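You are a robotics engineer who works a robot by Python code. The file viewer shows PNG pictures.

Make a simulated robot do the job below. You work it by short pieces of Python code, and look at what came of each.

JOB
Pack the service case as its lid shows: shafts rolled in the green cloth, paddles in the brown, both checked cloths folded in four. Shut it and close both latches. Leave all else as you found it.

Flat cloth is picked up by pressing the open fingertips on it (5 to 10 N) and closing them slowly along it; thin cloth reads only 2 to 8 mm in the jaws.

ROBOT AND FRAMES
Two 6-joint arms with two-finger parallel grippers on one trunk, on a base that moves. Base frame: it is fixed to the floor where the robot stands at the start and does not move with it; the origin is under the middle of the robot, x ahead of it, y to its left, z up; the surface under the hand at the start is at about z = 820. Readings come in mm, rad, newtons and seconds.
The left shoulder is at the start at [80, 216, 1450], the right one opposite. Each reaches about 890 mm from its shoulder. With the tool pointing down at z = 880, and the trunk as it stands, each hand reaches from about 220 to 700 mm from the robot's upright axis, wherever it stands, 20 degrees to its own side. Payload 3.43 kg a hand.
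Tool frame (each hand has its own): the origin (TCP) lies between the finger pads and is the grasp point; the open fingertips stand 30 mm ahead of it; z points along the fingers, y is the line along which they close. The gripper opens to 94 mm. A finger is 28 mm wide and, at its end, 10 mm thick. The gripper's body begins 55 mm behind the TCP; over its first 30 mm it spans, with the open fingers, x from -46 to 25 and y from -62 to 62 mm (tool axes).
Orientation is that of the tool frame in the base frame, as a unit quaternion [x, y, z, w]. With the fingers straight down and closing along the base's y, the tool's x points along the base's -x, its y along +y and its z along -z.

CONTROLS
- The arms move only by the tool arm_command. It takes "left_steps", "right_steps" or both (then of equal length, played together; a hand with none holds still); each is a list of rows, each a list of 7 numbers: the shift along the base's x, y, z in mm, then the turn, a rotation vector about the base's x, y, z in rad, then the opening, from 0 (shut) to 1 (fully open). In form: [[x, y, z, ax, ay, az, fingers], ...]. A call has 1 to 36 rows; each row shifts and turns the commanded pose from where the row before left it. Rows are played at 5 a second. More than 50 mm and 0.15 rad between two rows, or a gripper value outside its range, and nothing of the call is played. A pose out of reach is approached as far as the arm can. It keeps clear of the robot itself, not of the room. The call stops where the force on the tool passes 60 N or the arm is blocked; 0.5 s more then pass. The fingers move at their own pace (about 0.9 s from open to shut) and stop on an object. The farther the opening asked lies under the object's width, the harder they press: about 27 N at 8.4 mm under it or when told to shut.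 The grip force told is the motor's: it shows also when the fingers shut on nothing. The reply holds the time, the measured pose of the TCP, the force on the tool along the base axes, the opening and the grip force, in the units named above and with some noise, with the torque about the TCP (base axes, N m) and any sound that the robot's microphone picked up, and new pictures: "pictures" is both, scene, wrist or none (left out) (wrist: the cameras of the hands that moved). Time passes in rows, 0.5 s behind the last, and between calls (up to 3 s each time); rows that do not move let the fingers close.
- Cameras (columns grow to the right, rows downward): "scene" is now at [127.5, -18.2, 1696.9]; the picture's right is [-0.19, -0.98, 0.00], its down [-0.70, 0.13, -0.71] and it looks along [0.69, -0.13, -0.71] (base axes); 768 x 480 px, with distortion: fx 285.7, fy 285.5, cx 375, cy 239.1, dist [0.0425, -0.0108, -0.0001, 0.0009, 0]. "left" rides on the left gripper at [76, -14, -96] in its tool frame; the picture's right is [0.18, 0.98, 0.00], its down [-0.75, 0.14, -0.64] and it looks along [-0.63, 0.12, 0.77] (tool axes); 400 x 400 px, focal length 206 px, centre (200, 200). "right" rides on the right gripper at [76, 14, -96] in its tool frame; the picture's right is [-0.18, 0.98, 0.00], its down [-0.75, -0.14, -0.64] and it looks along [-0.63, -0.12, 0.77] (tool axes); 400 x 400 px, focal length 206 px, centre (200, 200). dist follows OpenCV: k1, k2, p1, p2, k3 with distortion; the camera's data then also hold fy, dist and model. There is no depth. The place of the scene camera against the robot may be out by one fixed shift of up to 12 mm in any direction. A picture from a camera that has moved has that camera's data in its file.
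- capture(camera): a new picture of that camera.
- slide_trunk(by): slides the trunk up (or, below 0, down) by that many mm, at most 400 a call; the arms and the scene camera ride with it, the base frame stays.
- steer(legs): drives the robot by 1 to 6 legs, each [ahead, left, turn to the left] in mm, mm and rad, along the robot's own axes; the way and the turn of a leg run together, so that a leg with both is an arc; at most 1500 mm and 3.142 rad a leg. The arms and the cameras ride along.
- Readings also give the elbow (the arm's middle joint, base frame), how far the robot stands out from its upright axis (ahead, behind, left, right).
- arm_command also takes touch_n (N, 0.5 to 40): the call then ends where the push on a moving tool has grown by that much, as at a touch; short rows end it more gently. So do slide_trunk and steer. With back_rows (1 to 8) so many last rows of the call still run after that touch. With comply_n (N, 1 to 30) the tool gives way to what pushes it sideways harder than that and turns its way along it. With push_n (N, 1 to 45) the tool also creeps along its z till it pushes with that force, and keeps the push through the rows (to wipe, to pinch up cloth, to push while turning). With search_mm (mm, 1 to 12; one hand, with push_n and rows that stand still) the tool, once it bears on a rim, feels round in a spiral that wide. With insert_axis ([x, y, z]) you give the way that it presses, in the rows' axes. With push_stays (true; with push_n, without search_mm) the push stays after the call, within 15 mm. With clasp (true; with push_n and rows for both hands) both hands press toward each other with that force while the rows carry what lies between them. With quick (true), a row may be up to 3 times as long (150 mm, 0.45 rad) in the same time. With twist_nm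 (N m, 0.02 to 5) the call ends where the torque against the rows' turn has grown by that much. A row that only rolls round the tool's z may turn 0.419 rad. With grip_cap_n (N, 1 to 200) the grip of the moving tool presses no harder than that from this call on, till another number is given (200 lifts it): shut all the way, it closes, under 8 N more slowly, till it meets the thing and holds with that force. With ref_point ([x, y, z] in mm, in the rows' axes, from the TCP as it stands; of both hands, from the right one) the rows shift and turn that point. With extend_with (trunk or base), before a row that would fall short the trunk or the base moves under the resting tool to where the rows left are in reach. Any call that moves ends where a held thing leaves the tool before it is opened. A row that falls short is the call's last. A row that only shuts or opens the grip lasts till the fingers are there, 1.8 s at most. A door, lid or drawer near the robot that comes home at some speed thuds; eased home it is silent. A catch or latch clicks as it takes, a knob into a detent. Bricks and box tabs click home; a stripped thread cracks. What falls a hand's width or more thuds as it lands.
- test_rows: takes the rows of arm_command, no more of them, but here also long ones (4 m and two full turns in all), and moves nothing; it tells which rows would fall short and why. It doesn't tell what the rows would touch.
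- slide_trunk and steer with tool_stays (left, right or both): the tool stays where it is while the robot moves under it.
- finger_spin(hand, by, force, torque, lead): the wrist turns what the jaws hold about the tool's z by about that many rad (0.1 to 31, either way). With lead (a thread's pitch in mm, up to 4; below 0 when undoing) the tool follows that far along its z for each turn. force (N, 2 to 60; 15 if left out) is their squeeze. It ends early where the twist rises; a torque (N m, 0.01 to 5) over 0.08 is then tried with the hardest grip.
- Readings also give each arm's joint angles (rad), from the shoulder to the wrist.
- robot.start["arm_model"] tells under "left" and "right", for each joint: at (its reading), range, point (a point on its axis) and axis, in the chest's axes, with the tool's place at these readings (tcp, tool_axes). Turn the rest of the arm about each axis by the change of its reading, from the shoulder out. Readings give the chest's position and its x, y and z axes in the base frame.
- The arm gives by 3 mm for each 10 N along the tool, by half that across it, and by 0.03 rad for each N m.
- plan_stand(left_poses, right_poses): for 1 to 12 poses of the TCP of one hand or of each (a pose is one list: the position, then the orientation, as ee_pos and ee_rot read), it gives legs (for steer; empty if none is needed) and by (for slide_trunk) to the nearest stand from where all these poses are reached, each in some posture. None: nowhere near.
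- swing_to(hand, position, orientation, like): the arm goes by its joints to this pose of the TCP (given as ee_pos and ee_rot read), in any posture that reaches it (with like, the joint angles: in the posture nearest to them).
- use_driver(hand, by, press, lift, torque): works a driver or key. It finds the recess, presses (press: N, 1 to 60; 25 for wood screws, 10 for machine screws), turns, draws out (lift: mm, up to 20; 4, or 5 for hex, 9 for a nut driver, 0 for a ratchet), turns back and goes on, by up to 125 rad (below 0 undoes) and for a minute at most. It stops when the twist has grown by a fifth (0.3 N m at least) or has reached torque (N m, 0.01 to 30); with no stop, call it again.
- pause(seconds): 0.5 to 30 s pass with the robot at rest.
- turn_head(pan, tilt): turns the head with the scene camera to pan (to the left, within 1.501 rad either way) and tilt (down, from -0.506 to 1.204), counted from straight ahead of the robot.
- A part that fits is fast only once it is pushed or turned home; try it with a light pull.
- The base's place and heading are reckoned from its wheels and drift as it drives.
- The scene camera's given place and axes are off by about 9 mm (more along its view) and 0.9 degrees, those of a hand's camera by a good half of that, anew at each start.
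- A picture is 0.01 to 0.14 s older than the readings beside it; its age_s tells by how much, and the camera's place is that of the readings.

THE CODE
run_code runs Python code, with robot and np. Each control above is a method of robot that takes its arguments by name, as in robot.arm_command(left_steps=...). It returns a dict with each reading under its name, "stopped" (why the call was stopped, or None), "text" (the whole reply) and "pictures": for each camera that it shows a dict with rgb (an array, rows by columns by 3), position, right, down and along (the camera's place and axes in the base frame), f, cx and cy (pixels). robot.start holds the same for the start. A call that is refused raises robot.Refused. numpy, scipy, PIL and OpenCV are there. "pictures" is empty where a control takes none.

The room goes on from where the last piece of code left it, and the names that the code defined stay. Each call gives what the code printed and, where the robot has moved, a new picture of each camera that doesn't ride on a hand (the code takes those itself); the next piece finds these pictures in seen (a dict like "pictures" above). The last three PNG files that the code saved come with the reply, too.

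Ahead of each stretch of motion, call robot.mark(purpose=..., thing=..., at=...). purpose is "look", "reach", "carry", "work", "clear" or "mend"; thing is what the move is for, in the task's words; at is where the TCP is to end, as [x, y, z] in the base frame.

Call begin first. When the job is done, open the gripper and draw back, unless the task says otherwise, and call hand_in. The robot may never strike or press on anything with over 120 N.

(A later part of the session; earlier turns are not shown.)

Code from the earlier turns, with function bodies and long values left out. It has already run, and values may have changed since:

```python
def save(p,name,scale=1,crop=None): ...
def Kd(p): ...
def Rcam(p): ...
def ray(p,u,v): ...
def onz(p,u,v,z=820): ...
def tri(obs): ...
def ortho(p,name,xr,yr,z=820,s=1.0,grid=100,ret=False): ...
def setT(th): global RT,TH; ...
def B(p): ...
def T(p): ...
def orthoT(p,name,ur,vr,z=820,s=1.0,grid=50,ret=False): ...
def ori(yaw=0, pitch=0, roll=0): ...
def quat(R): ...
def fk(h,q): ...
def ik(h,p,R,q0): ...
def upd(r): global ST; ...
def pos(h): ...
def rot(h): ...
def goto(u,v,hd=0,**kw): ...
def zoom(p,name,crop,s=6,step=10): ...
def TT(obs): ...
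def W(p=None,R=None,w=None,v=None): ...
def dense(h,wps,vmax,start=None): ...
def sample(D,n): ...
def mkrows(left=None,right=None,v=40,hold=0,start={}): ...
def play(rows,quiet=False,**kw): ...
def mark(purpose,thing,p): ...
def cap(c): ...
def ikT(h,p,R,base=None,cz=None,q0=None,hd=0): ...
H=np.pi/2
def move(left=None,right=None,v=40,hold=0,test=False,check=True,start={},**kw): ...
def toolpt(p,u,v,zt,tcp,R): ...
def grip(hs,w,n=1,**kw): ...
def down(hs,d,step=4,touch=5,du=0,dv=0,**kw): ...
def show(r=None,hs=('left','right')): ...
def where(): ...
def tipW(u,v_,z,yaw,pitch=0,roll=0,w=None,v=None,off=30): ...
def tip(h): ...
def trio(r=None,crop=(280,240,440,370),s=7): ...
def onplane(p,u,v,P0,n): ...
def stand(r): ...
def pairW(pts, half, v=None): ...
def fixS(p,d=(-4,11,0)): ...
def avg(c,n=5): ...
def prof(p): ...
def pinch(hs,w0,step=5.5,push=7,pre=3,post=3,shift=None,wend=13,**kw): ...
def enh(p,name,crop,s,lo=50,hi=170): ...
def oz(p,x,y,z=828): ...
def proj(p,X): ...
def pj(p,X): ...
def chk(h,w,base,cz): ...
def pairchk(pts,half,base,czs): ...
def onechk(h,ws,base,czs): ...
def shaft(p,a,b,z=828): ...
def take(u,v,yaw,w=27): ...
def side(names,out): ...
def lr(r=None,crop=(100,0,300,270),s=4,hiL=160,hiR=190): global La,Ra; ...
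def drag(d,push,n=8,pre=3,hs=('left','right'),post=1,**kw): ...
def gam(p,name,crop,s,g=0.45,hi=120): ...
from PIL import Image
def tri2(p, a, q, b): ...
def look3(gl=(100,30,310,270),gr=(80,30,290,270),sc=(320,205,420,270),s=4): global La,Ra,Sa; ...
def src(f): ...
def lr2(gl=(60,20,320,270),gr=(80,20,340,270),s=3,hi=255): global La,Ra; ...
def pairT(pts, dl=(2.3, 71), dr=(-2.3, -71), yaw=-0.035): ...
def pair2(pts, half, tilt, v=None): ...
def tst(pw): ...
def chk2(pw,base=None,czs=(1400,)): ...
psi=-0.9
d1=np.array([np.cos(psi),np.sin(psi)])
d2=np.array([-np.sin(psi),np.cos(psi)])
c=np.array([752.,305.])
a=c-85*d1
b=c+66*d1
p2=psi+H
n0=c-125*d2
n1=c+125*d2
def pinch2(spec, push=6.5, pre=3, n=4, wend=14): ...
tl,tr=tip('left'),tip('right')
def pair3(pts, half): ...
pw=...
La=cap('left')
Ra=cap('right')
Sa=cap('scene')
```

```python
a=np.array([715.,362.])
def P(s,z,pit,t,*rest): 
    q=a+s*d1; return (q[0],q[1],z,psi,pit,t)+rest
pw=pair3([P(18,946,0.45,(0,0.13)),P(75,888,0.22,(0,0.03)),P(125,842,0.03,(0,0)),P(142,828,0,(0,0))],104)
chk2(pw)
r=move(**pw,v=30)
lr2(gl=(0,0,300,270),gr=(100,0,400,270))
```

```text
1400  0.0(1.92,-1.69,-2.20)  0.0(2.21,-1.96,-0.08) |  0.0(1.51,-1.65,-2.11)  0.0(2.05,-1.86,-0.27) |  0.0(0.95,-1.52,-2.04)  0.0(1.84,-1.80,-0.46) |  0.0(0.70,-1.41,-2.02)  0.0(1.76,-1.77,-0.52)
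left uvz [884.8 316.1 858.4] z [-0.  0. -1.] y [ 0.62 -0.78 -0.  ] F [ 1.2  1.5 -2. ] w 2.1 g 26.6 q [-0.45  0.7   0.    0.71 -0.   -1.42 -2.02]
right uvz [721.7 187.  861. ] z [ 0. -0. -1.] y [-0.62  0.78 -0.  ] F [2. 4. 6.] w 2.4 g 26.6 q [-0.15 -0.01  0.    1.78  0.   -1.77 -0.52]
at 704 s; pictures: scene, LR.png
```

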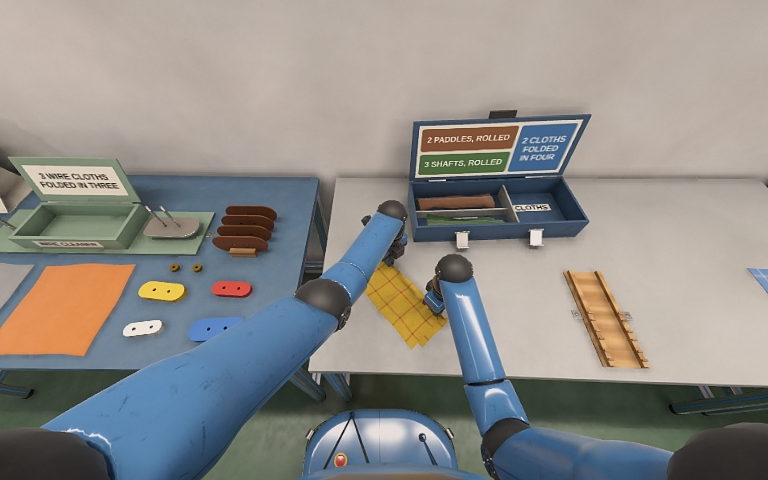

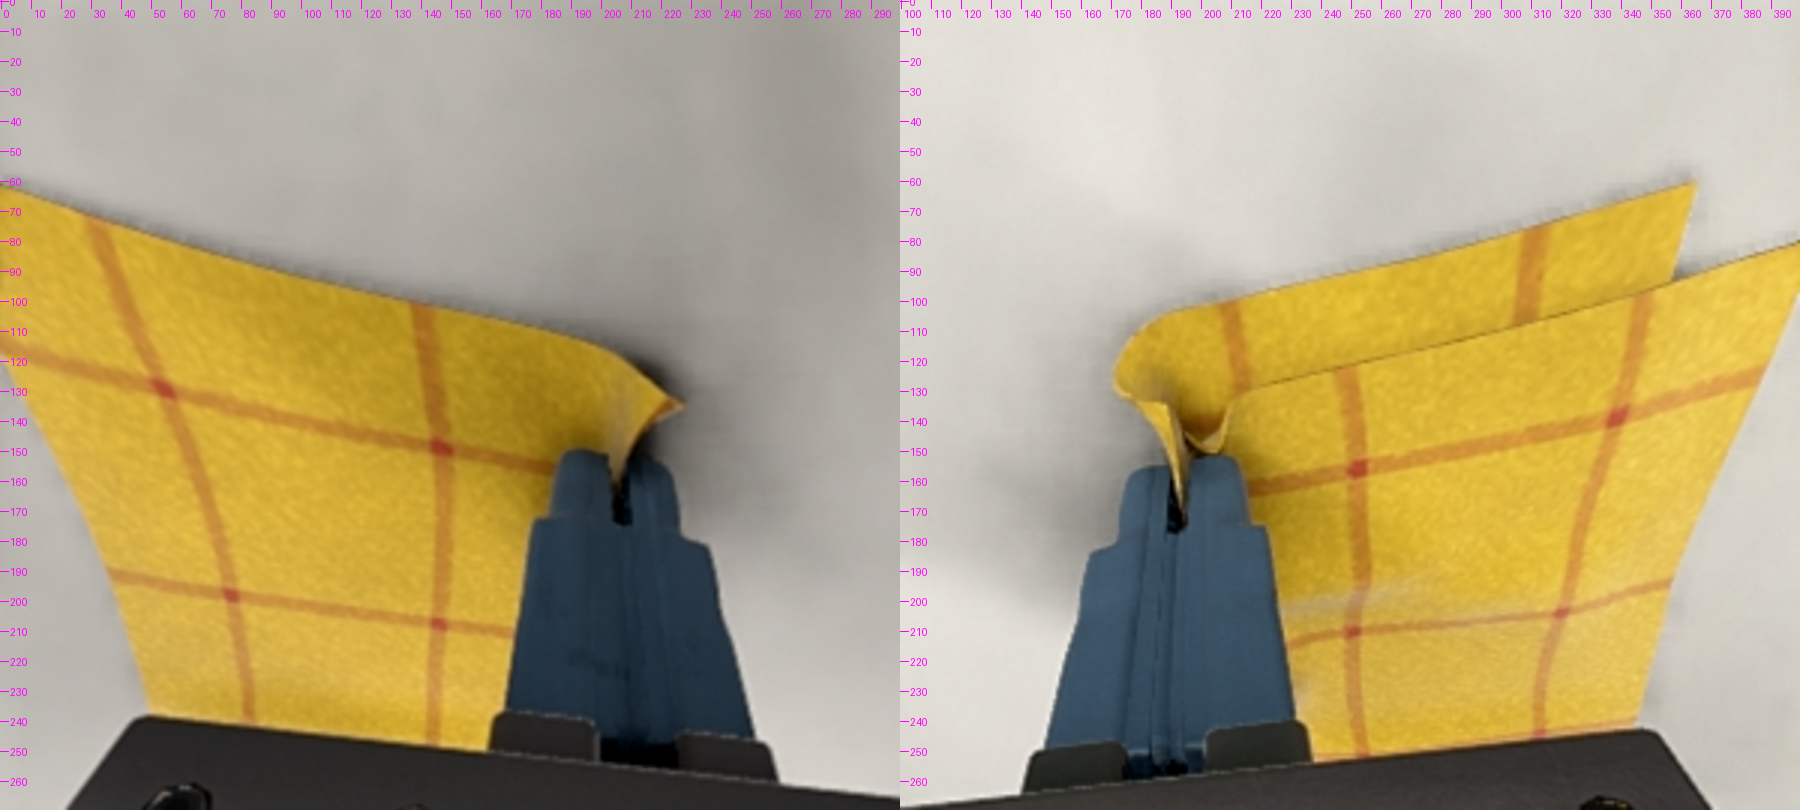

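```python
pw=pair3([P(149,830,0,(0,0),14),P(158,830,0,(0,0),24)],104)
r=move(**pw,v=6)
r=move(**pair3([P(150,868,0,(0,0),26)],102),v=30)
La=avg('left');Ra=avg('right');Sa=avg('scene')
orthoT(La,'L.png',(700,960),(220,480),z=824,s=3,grid=20)
orthoT(Ra,'R.png',(570,830),(120,380),z=824,s=3,grid=20)
side(['L.png','R.png'],'LR.png')
enh(Ra,'Z.png',(120,40,400,270),4,0,255)
```

```text
left uvz [895.4 302.7 859.9] z [ 0.  0. -1.] y [ 0.62 -0.78  0.  ] F [ 1.3  2.2 -1.9] w 24.1 g 0.1 q [-0.47  0.79  0.    0.56  0.   -1.35 -2.  ]
right uvz [731.6 173.4 857.2] z [-0.01  0.   -1.  ] y [-0.62  0.78  0.01] F [ 1.8 -0.   0.3] w 23.8 g 0.1 q [-0.11  0.02  0.    1.74  0.   -1.77 -0.56]
left uvz [888.2 308.2 897.4] z [ 0.  0. -1.] y [ 0.62 -0.78  0.  ] F [-1.3  1.5 -4.1] w 27.3 g 0.1 q [-0.46  0.68  0.    0.88  0.   -1.56 -2.01]
right uvz [728.8 180.3 897.9] z [ 0.   -0.01 -1.  ] y [-0.62  0.78 -0.01] F [ 2.1  0.8 -0.5] w 26.6 g 0.0 q [-0.13  0.02  0.    1.87 -0.   -1.89 -0.54]
at 707 s; pictures: scene, LR.png, Z.png
```

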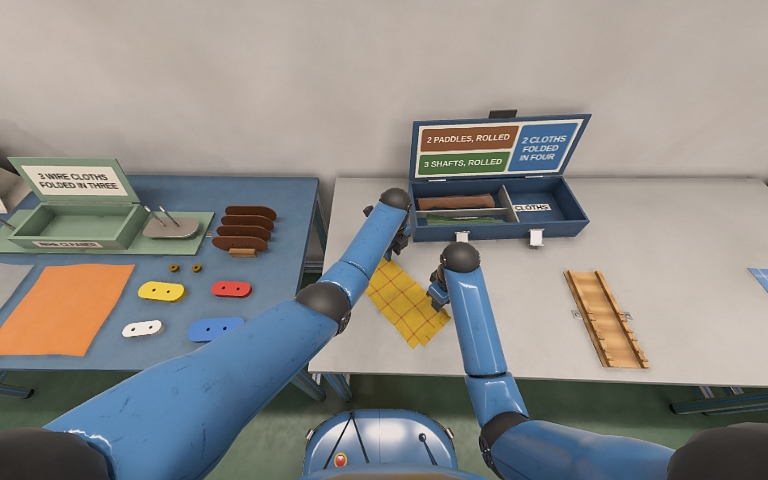

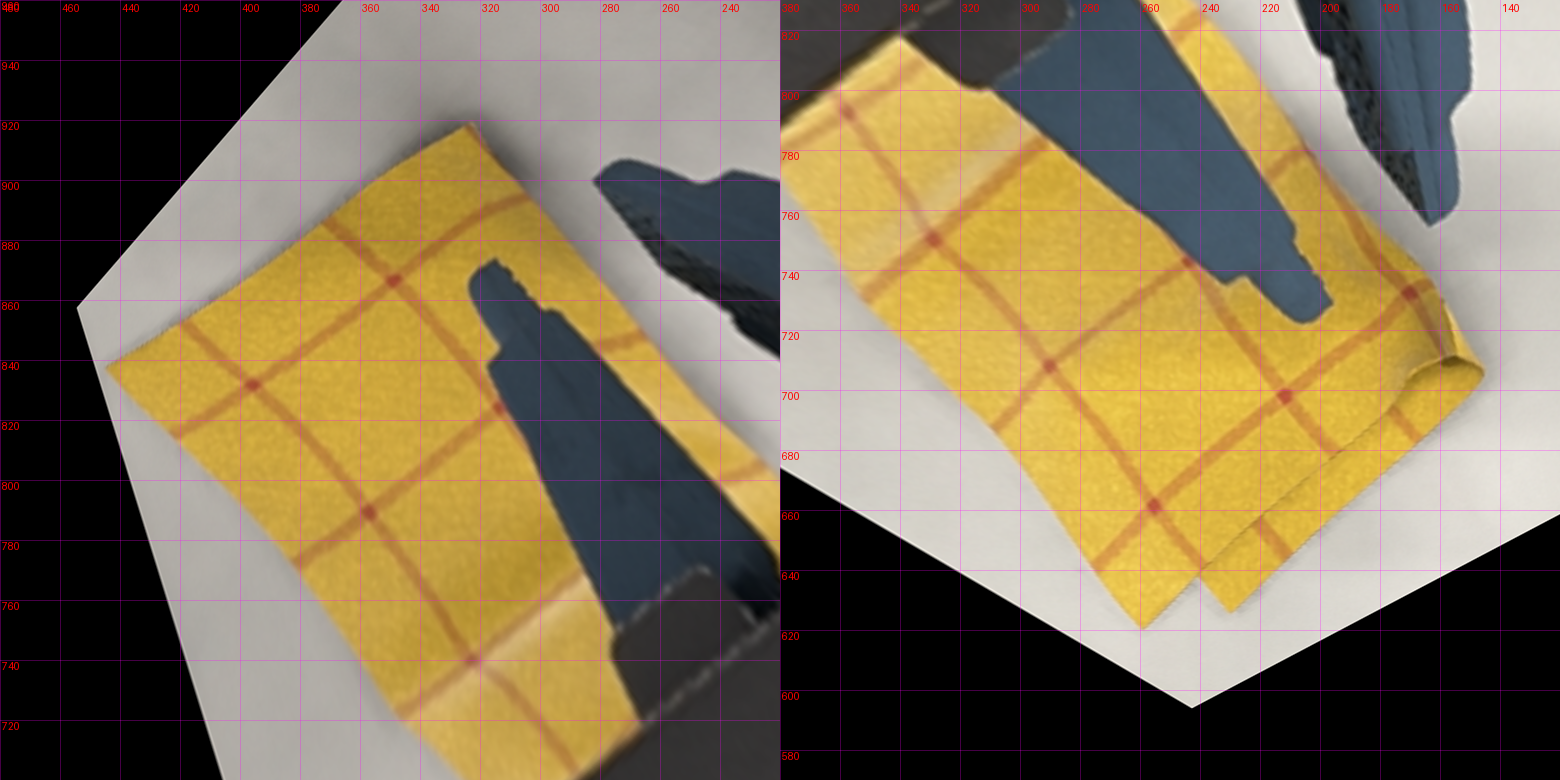

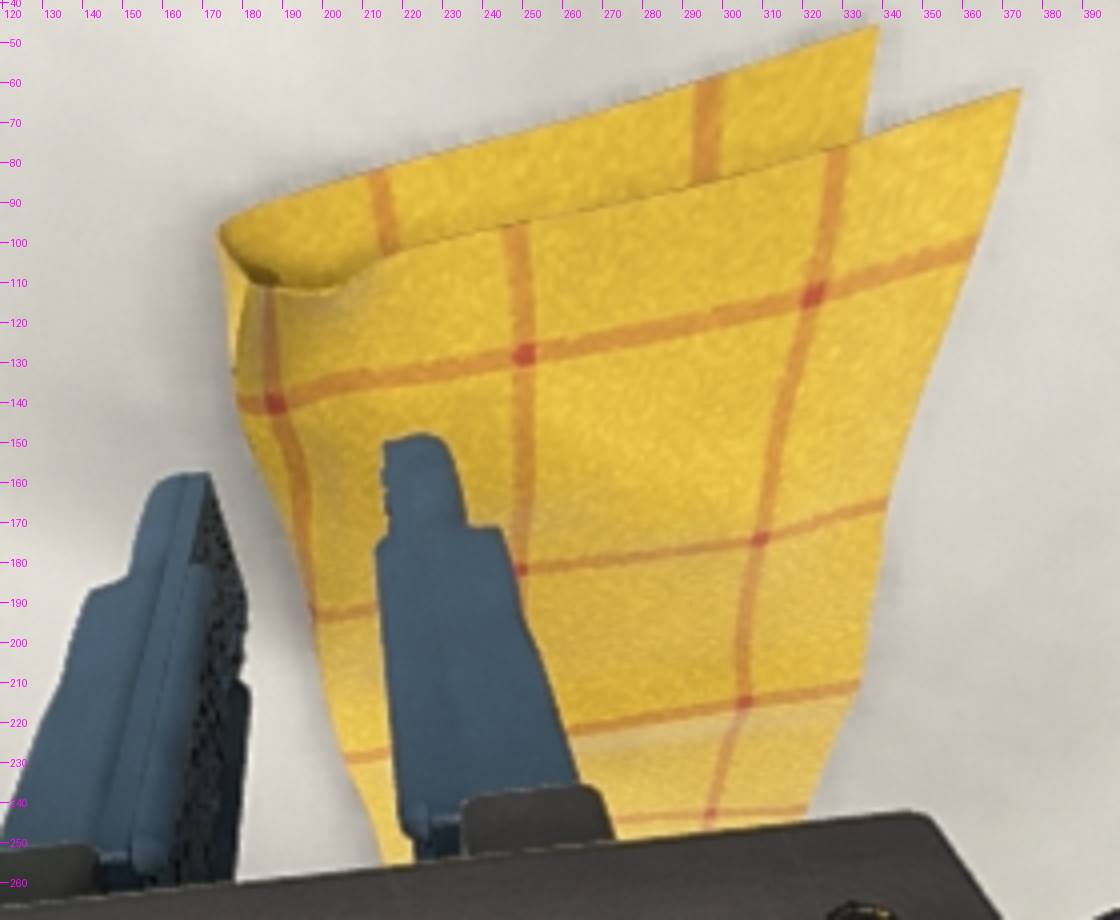

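```python
O=np.array([620.,259.]); p2=0.69; nn=np.array([np.cos(p2),np.sin(p2)]); ee=np.array([np.sin(p2),-np.cos(p2)])
def Q(n,z,pit=0,*rest,s=74,dy=0,t=0.03):
    q=O+n*nn+s*ee; return (q[0],q[1],z,p2+dy,pit,(t,t))+rest
mark('reach','checked cloths',(668,203,853))
pw=pair3([Q(2,862,0,40)],49)
L=[tipW(800,345,893,-H-0.3,0.05,w=32),tipW(700,300,890,-H+0.35,0.08,w=38)]+pw['left']
R=[tipW(715,165,880,H-0.4,0.03,w=32),tipW(705,155,875,H+0.3,0.03,w=38)]+pw['right']
move(left=L,right=R,v=55,test=True)
```

```text
14 rows: every row is in reach
at 707 s; pictures: scene
```

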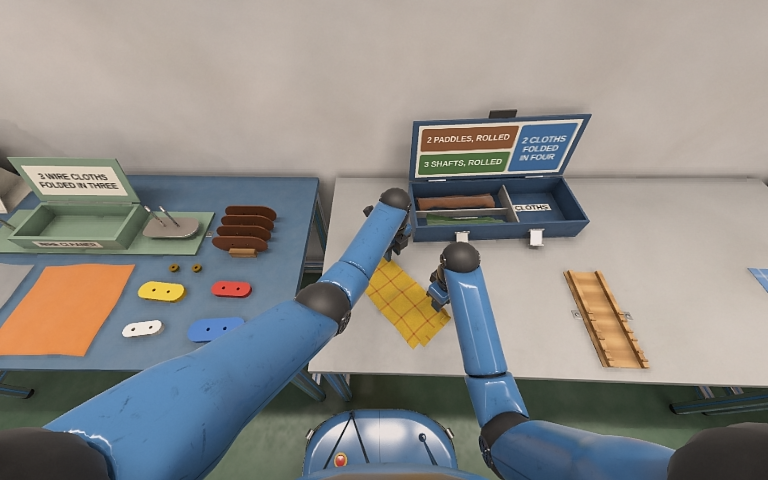

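```python
pw=pair3([Q(2,858,0,40)],56)
L=[tipW(800,345,893,-H-0.3,0.05,w=32),tipW(700,305,888,-H+0.35,0.08,w=38)]+pw['left']
R=[tipW(718,163,880,H-0.4,0.03,w=32),tipW(708,150,875,H+0.3,0.03,w=38)]+pw['right']
r=move(left=L,right=R,v=55)
La=avg('left');Ra=avg('right');Sa=avg('scene')
def orthoN(p,name,O,nn,nr,sr,z=823,s=4,grid=20):
    # picture in the strip's axes: n up, s to the right
    ee=np.array([nn[1],-nn[0]])
    N,S=np.meshgrid(np.arange(nr[1],nr[0],-1/s),np.arange(sr[0],sr[1],1/s),indexing='ij')
    X=np.stack([O[0]+N*nn[0]+S*ee[0],O[1]+N*nn[1]+S*ee[1],np.full(N.shape,float(z))],-1).reshape(-1,3)
    Xb=X@RT.T
    d=Xb-np.array(p['position']); x=d@np.array(p['right']); y=d@np.array(p['down']); w=d@np.array(p['along'])
    x=x/w;y=y/w
    if p.get('dist') is not None and len(p.get('dist',[]))>0:
        k1,k2,q1,q2,k3=p['dist']; r2=x*x+y*y; f=1+k1*r2+k2*r2**2+k3*r2**3
        x,y=x*f+2*q1*x*y+q2*(r2+2*x*x),y*f+q1*(r2+2*y*y)+2*q2*x*y
    px=(p['f']*x+p['cx']).reshape(N.shape).astype(np.float32); py=(p.get('fy',p['f'])*y+p['cy']).reshape(N.shape).astype(np.float32)
    import cv2
    im=cv2.remap(np.clip(np.asarray(p['rgb']),0,255).astype(np.uint8),px,py,cv2.INTER_CUBIC)
    from PIL import ImageDraw
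    I=Image.fromarray(im);D=ImageDraw.Draw(I,'RGBA')
    for n in range(int(np.ceil(nr[0]/grid))*grid,nr[1]+1,grid):
        yy=(nr[1]-n)*s; D.line([(0,yy),(I.width,yy)],fill=(255,0,255,90)); D.text((2,yy+1),str(n),fill=(255,0,0))
    for q in range(int(np.ceil(sr[0]/grid))*grid,sr[1]+1,grid):
        xx=(q-sr[0])*s; D.line([(xx,0),(xx,I.height)],fill=(255,0,255,90)); D.text((xx+2,2),str(q),fill=(255,0,0))
    I.save(name)
orthoN(La,'L.png',O,nn,(-50,150),(-30,170));orthoN(Ra,'R.png',O,nn,(-50,150),(-30,170));side(['L.png','R.png'],'LR.png')
orthoN(fixS(Sa),'S.png',O,nn,(-50,330),(-40,190),s=2.5)
```

```text
left uvz [631.9 246.9 887.7] z [ 0.02 -0.03 -1.  ] y [ 0.77  0.63 -0.  ] F [1.2 1.1 0.5] w 39.2 g 0.1 q [-0.89  0.14  0.    1.69  0.   -1.8   0.  ]
right uvz [705.  159.6 888. ] z [-0.02  0.02 -1.  ] y [-0.77 -0.64  0.  ] F [ 0.4 -0.3 -1.4] w 40.6 g 0.1 q [-0.06 -0.04  0.    1.9   0.02 -1.88 -2.19]
at 710 s; pictures: scene, LR.png, S.png
```

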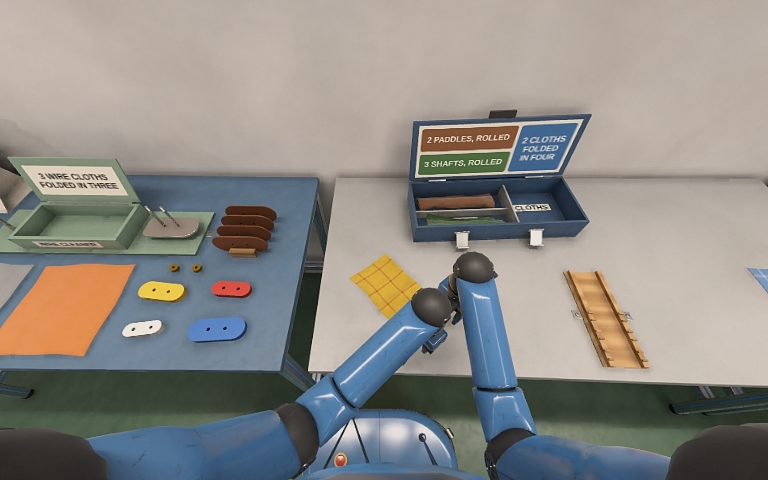

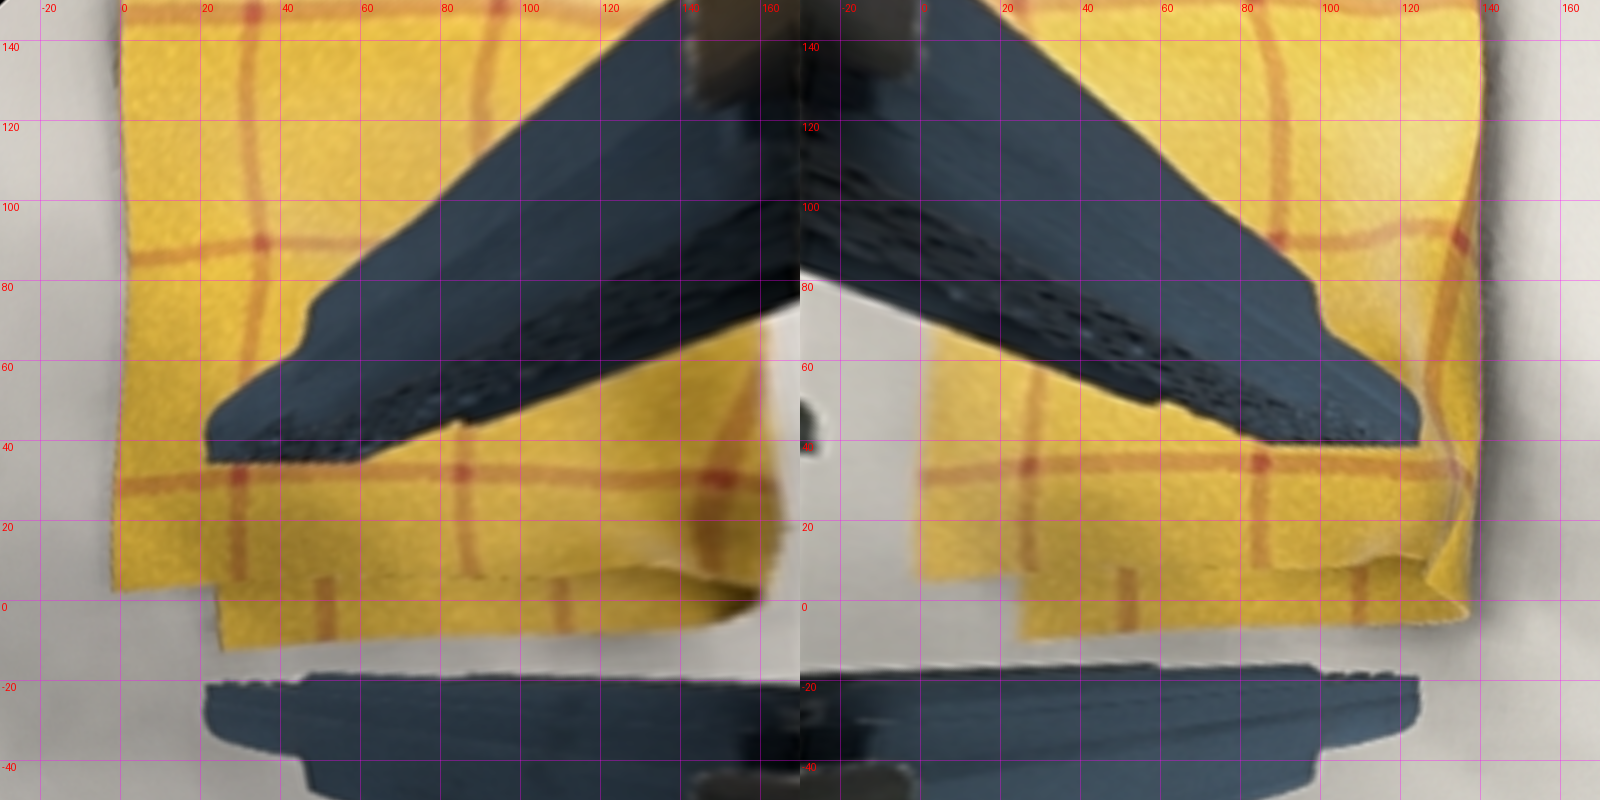

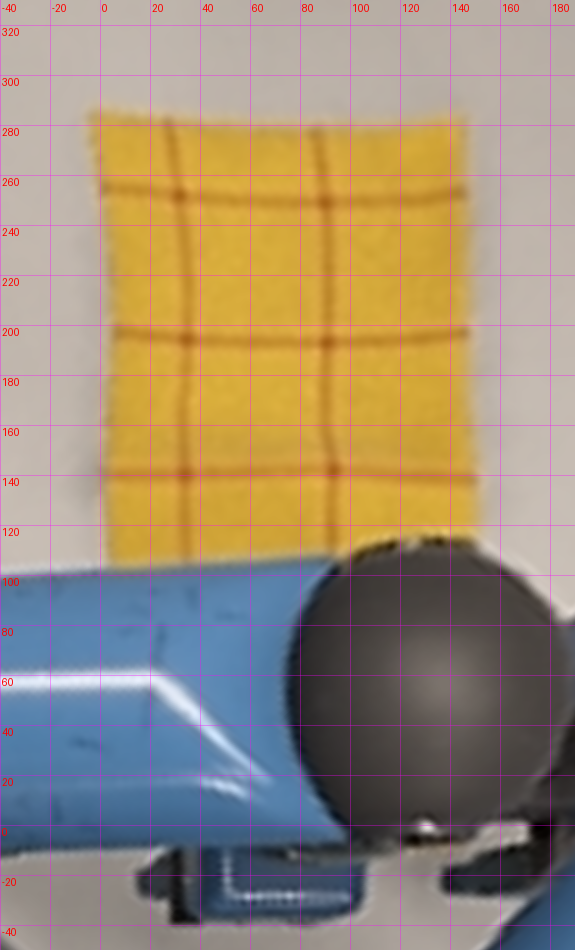

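```python
pw=pair3([Q(4,842,0,40,s=75.5,t=0.04),Q(4,826,0,40,s=75.5,t=0.04)],49)
r=move(**pw,v=18,touch_n=8)
mark('work','checked cloths',(865,362,858))
r=pinch2({'left':(40,tuple(18*nn)),'right':(40,tuple(18*nn))},n=5)
for h in ('left','right'): t=tip(h); print(h,np.round([(t[:2]-O)@nn,(t[:2]-O)@ee,t[2]],1))
r=move(**pair3([Q(26,840,0,s=75.5,t=0.04),Q(48,868,0.05,s=75.5,t=0.04)],49),v=25)
lr2(gl=(100,20,400,270),gr=(0,20,300,270))
```

```text
left uvz [639.6 241.7 856.4] z [ 0.02 -0.03 -1.  ] y [ 0.77  0.64 -0.  ] F [-1.   0.5  0.2] w 39.2 g 0.0 q [-0.88  0.15  0.    1.58  0.   -1.69  0.  ]
right uvz [703.5 164.2 856. ] z [-0.03  0.03 -1.  ] y [-0.77 -0.64  0.  ] F [-0.4 -1.1 -1.1] w 40.6 g 0.0 q [-0.07 -0.05  0.    1.81  0.03 -1.79 -2.18]
left uvz [652.8 251.9 852.4] z [ 0.03 -0.04 -1.  ] y [ 0.77  0.64 -0.  ] F [-0.8 -2.5  8.5] w 4.2 g 3.3 q [-0.84  0.15  0.    1.56  0.01 -1.67 -0.04]
right uvz [715.6 176.5 853.2] z [-0.03  0.03 -1.  ] y [-0.77 -0.63  0.  ] F [-1.6  0.5  7.9] w 2.1 g 9.3 q [-0.11 -0.01  0.    1.76  0.03 -1.78 -2.14]
left [ 20.7  27.6 822.4]
right [ 21.1 123.3 823.2]
left uvz [673.1 270.5 893.4] z [ 0.06 -0.   -1.  ] y [0.77 0.64 0.04] F [ 0.7 -0.2 -1.7] w 2.8 g 27.1 q [-0.8   0.16  0.    1.68 -0.04 -1.8  -0.09]
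right uvz [736.7 192.2 894.2] z [ 0.01  0.07 -1.  ] y [-0.76 -0.64 -0.05] F [-0.7  2.7 -0.6] w 2.1 g 9.2 q [-0.12  0.04  0.    1.84  0.07 -1.85 -2.13]
at 721 s; pictures: scene, LR.png
```

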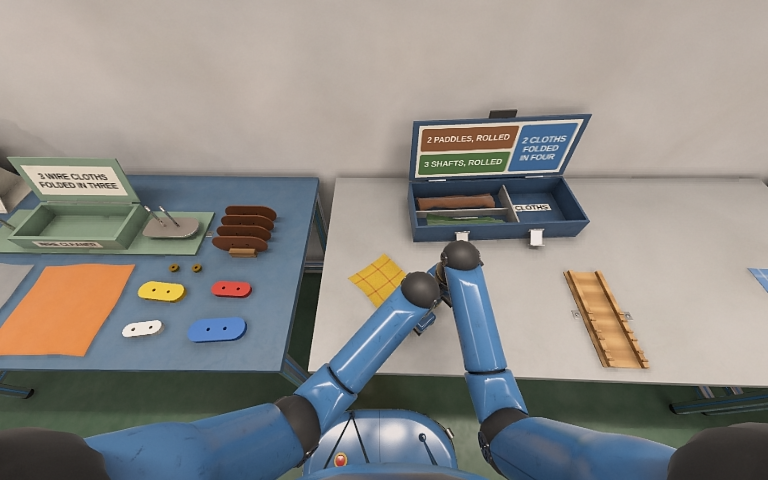

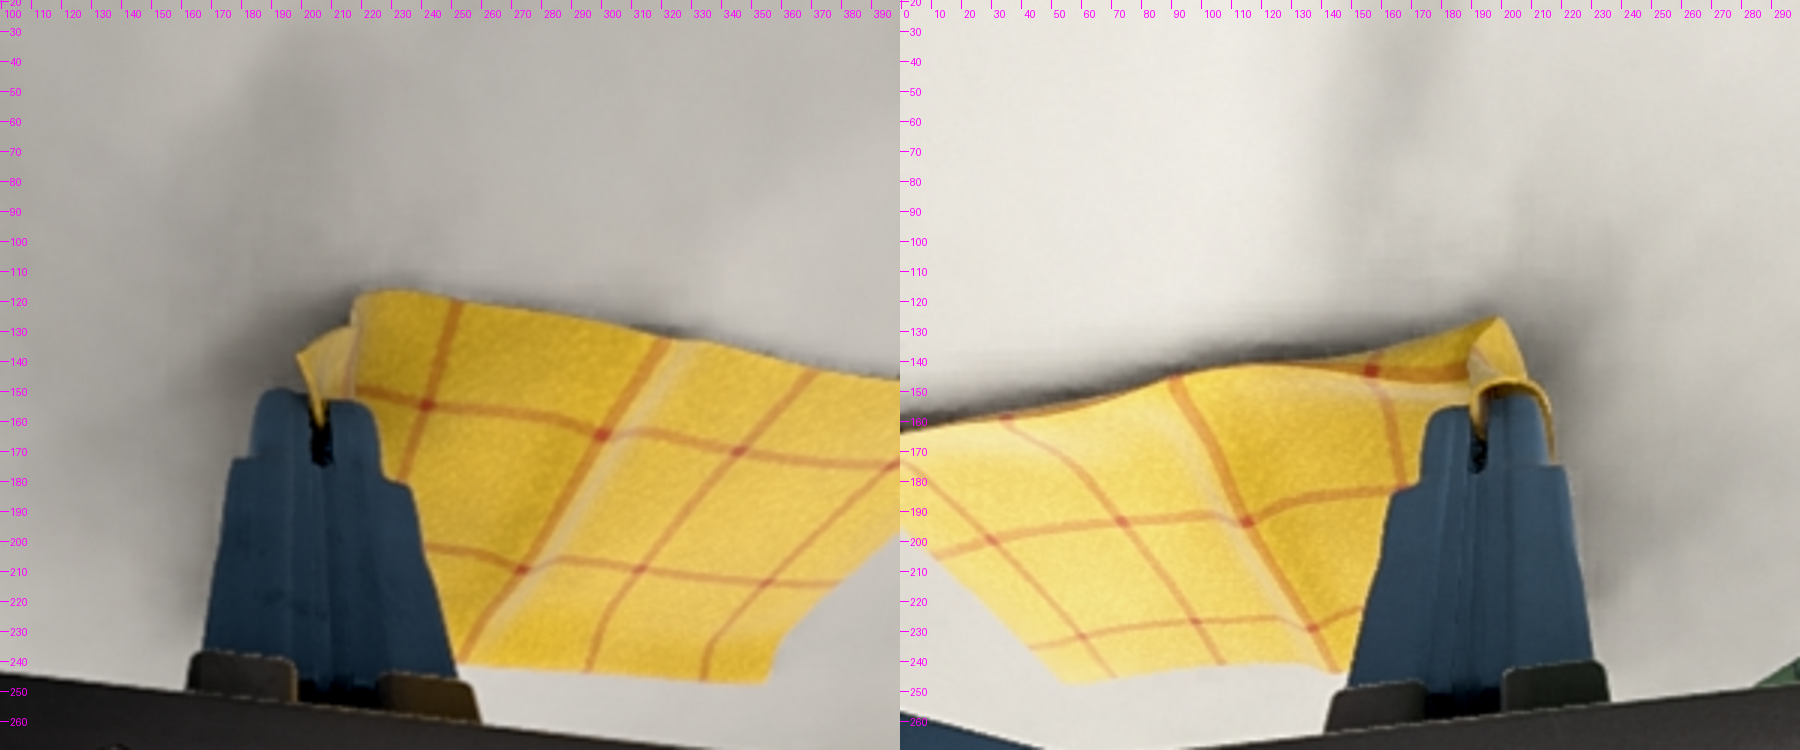

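```python
kw=dict(s=75.5,t=0.04)
pw=pair3([Q(100,915,0.2,**kw),Q(145,932,0.25,**kw),Q(195,915,0.12,**kw),Q(238,868,0.0,**kw),Q(250,840,0.0,**kw)],49)
r=move(**pw,v=35)
La=avg('left');Ra=avg('right');Sa=avg('scene')
orthoN(La,'L.png',O,nn,(110,320),(-30,170),z=826);orthoN(Ra,'R.png',O,nn,(110,320),(-30,170),z=826);side(['L.png','R.png'],'LR.png')
```

```text
left uvz [828.2 398.6 870.5] z [ 0.03 -0.02 -1.  ] y [0.77 0.64 0.01] F [-1.6  0.5 -1.1] w 2.8 g 27.7 q [-0.35  0.35  0.    1.35  0.01 -1.66 -0.54]
right uvz [892.4 320.2 870.1] z [-0.02  0.03 -1.  ] y [-0.77 -0.63 -0.  ] F [ 0.1  0.5 -0.5] w 2.1 g 9.5 q [-0.33  0.62  0.    0.91  0.04 -1.54 -1.92]
at 724 s; pictures: scene, LR.png
```

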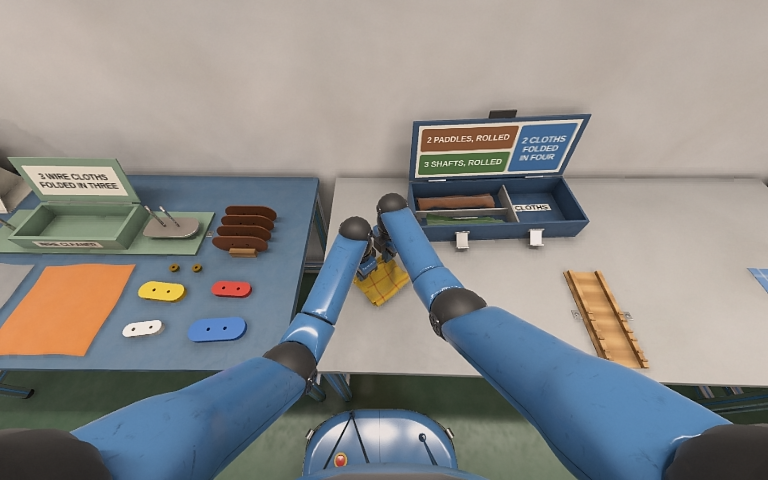

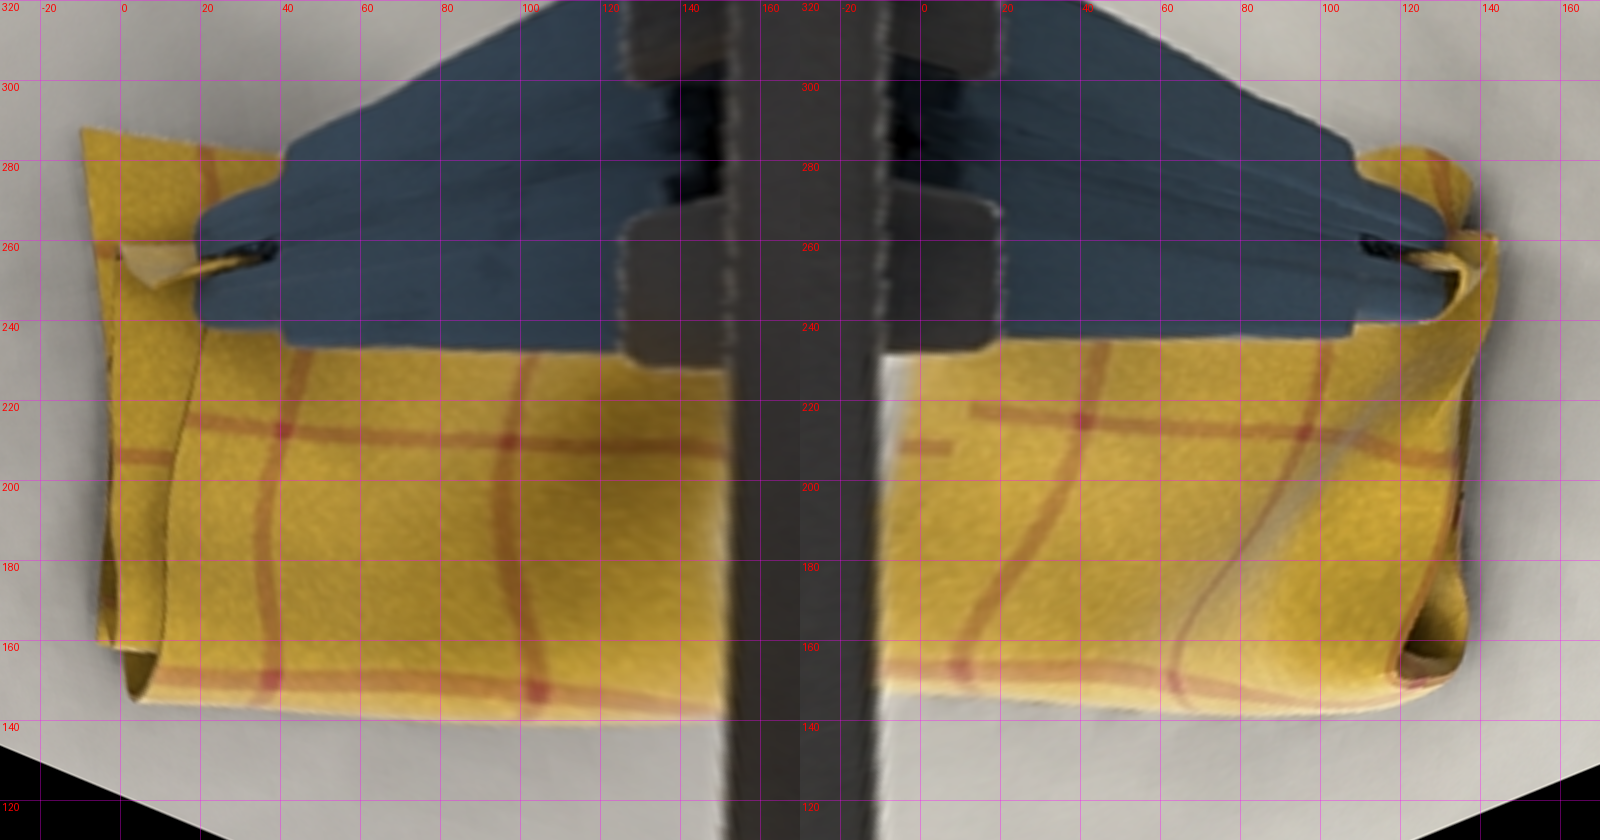

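```python
pw=pair3([Q(256,831,0,None,8,**kw),Q(263,831,0,14,5,**kw),Q(274,831,0,24,6,**kw)],49)
r=move(**pw,v=6)
mark('reach','checked cloths',(790,300,853))
r=move(**pair3([Q(276,866,0,28,**kw),Q(215,885,0,40,**kw),Q(158,872,0,48,**kw)],50),v=45)
La=avg('left');Ra=avg('right');Sa=avg('scene')
orthoN(La,'L.png',O,nn,(110,320),(-30,170),z=826);orthoN(Ra,'R.png',O,nn,(110,320),(-30,170),z=826);side(['L.png','R.png'],'LR.png')
gam(La,'L.png',(100,60,400,270),3,0.8,255);gam(Ra,'R.png',(0,60,300,270),3,0.8,255);side(['L.png','R.png'],'Z.png')
```

```text
left uvz [847.6 414.4 860.4] z [ 0.02 -0.03 -1.  ] y [ 0.77  0.63 -0.01] F [ 0.4  0.5 -2.7] w 23.4 g 0.1 q [-0.3   0.39  0.    1.25  0.03 -1.61 -0.58]
right uvz [912.3 337.  860.5] z [-0.03  0.03 -1.  ] y [-0.77 -0.64  0.  ] F [ 0.1 -1.3  0.4] w 22.0 g 0.4 q [-0.35  0.75  0.    0.64  0.04 -1.4  -1.92]
left uvz [757.1 340.3 902.4] z [ 0.03 -0.03 -1.  ] y [0.77 0.64 0.01] F [ 0.5  0.9 -1.5] w 48.3 g 0.1 q [-0.53  0.24  0.    1.61  0.   -1.8  -0.35]
right uvz [822.1 262.  901.8] z [-0.02  0.04 -1.  ] y [-0.77 -0.64 -0.01] F [-0.  -0.1  0.9] w 48.6 g 0.0 q [-0.26  0.33  0.    1.48  0.04 -1.81 -1.99]
at 728 s; pictures: scene, LR.png, Z.png
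```

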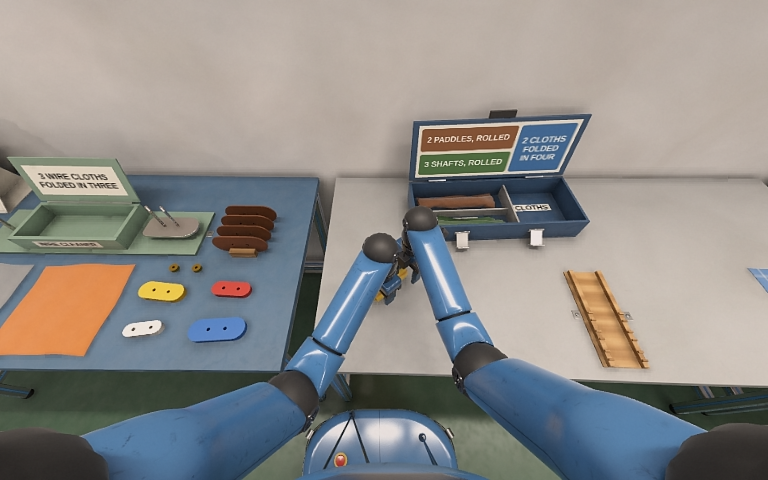

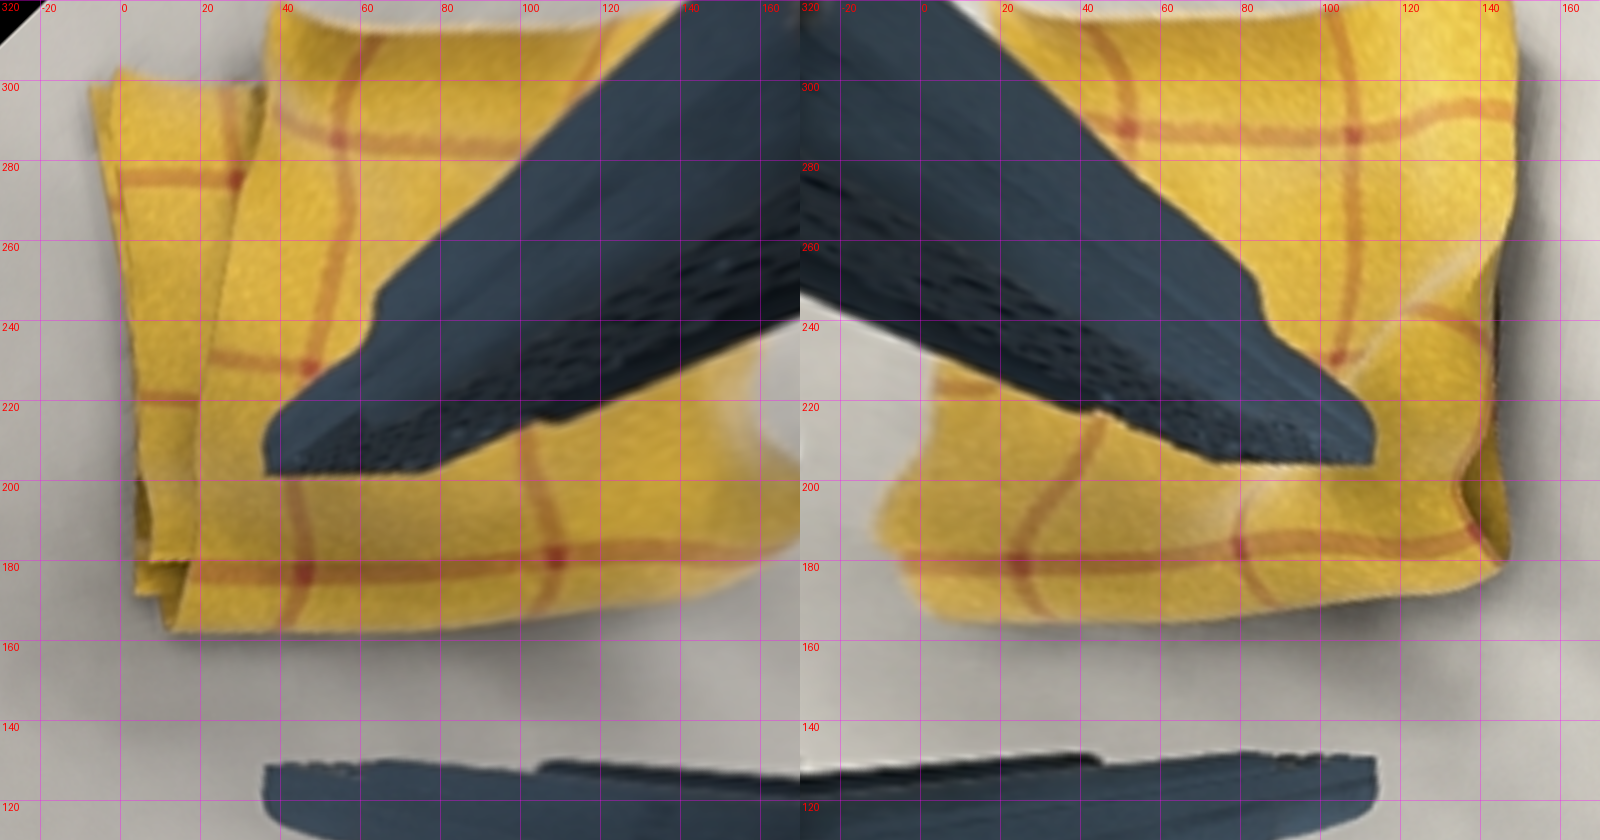

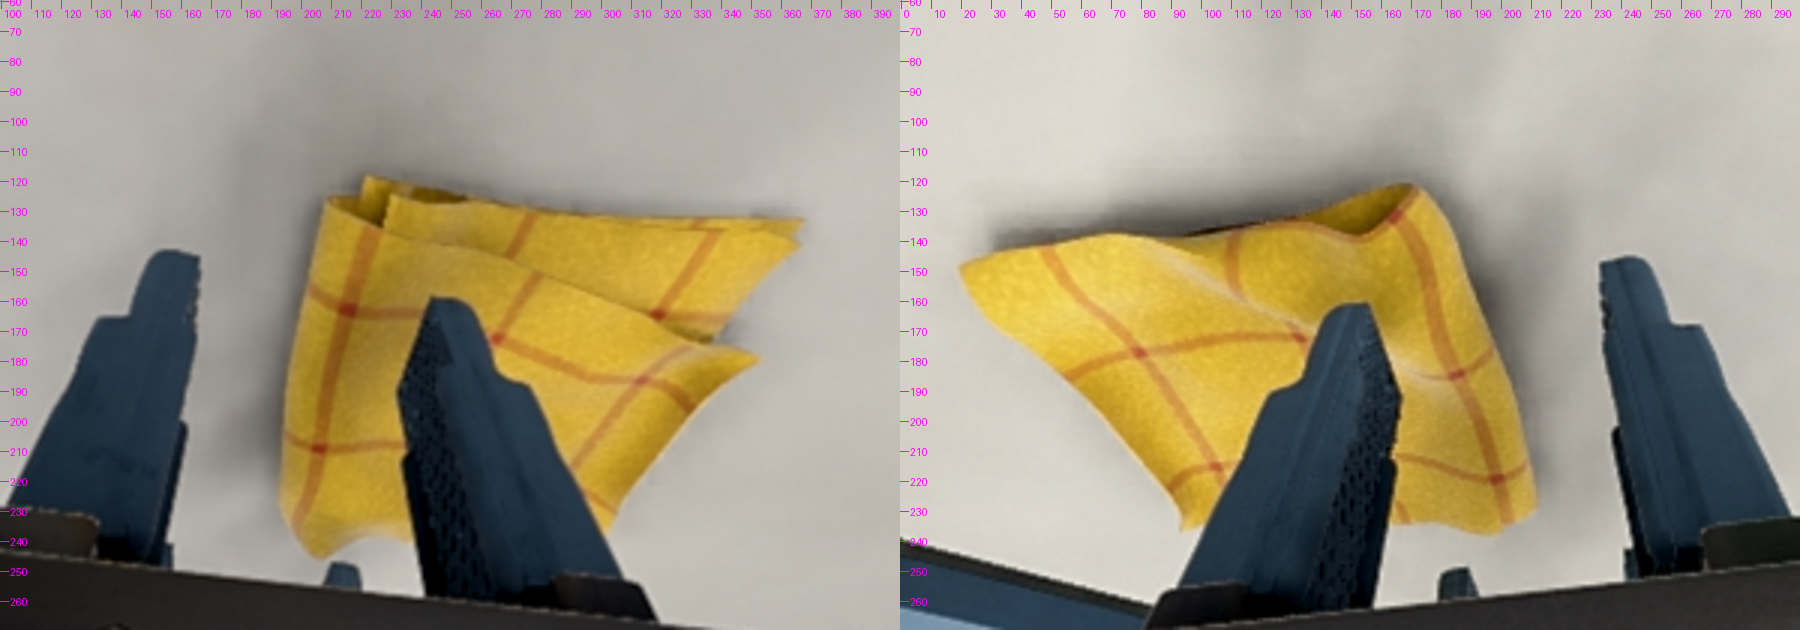

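```python
kw=dict(s=79,t=0.04,dy=0.05)
r=move(**pair3([Q(166,850,0,40,**kw),Q(167,828,0,38,**kw)],49),v=16,touch_n=8)
mark('carry','checked cloths',(1150,-165,860))
r=pinch2({'left':(38,tuple(15*nn)),'right':(38,tuple(15*nn))},n=5,push=5)
for h in ('left','right'): t=tip(h); print(h,np.round([(t[:2]-O)@nn,(t[:2]-O)@ee,t[2]],1))
r=move(**pair3([Q(184,845,0,**kw),Q(200,880,0.08,**kw)],49),v=25)
lr2(gl=(100,20,400,270),gr=(0,20,300,270))
```

```text
left uvz [765.4 341.2 857.5] z [ 0.02 -0.03 -1.  ] y [ 0.74  0.67 -0.  ] F [-0.6 -0.5  1.5] w 37.1 g 0.1 q [-0.51  0.25  0.    1.45  0.02 -1.66 -0.32]
right uvz [833.6 266.4 859.6] z [-0.03  0.03 -1.  ] y [-0.74 -0.67  0.  ] F [1.  0.5 2.8] w 37.1 g 0.1 q [-0.27  0.37  0.    1.29  0.03 -1.67 -2.04]
left uvz [776.1 350.1 855.8] z [ 0.03 -0.03 -1.  ] y [ 0.74  0.68 -0.  ] F [-2.1 -1.7  6.9] w 0.0 g 21.4 q [-0.48  0.26  0.    1.42  0.02 -1.65 -0.35]
right uvz [843.8 275.7 854.3] z [-0.03  0.03 -1.  ] y [-0.74 -0.67  0.  ] F [-0.6 -0.2  5.2] w 4.5 g 3.7 q [-0.28  0.41  0.    1.2   0.04 -1.63 -2.03]
left [178.3  30.3 825.8]
right [183.1 128.4 824.3]
left uvz [789.8 362.3 907.7] z [ 0.08  0.02 -1.  ] y [0.74 0.67 0.08] F [ 0.  -0.6 -1. ] w 0.0 g 21.4 q [-0.48  0.28  0.    1.57 -0.06 -1.78 -0.37]
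right uvz [858.  287.7 907.3] z [ 0.03  0.08 -1.  ] y [-0.73 -0.68 -0.08] F [ 0.5  0.3 -0.1] w 2.1 g 27.3 q [-0.28  0.41  0.    1.36  0.07 -1.72 -2.02]
at 739 s; pictures: scene, LR.png
```

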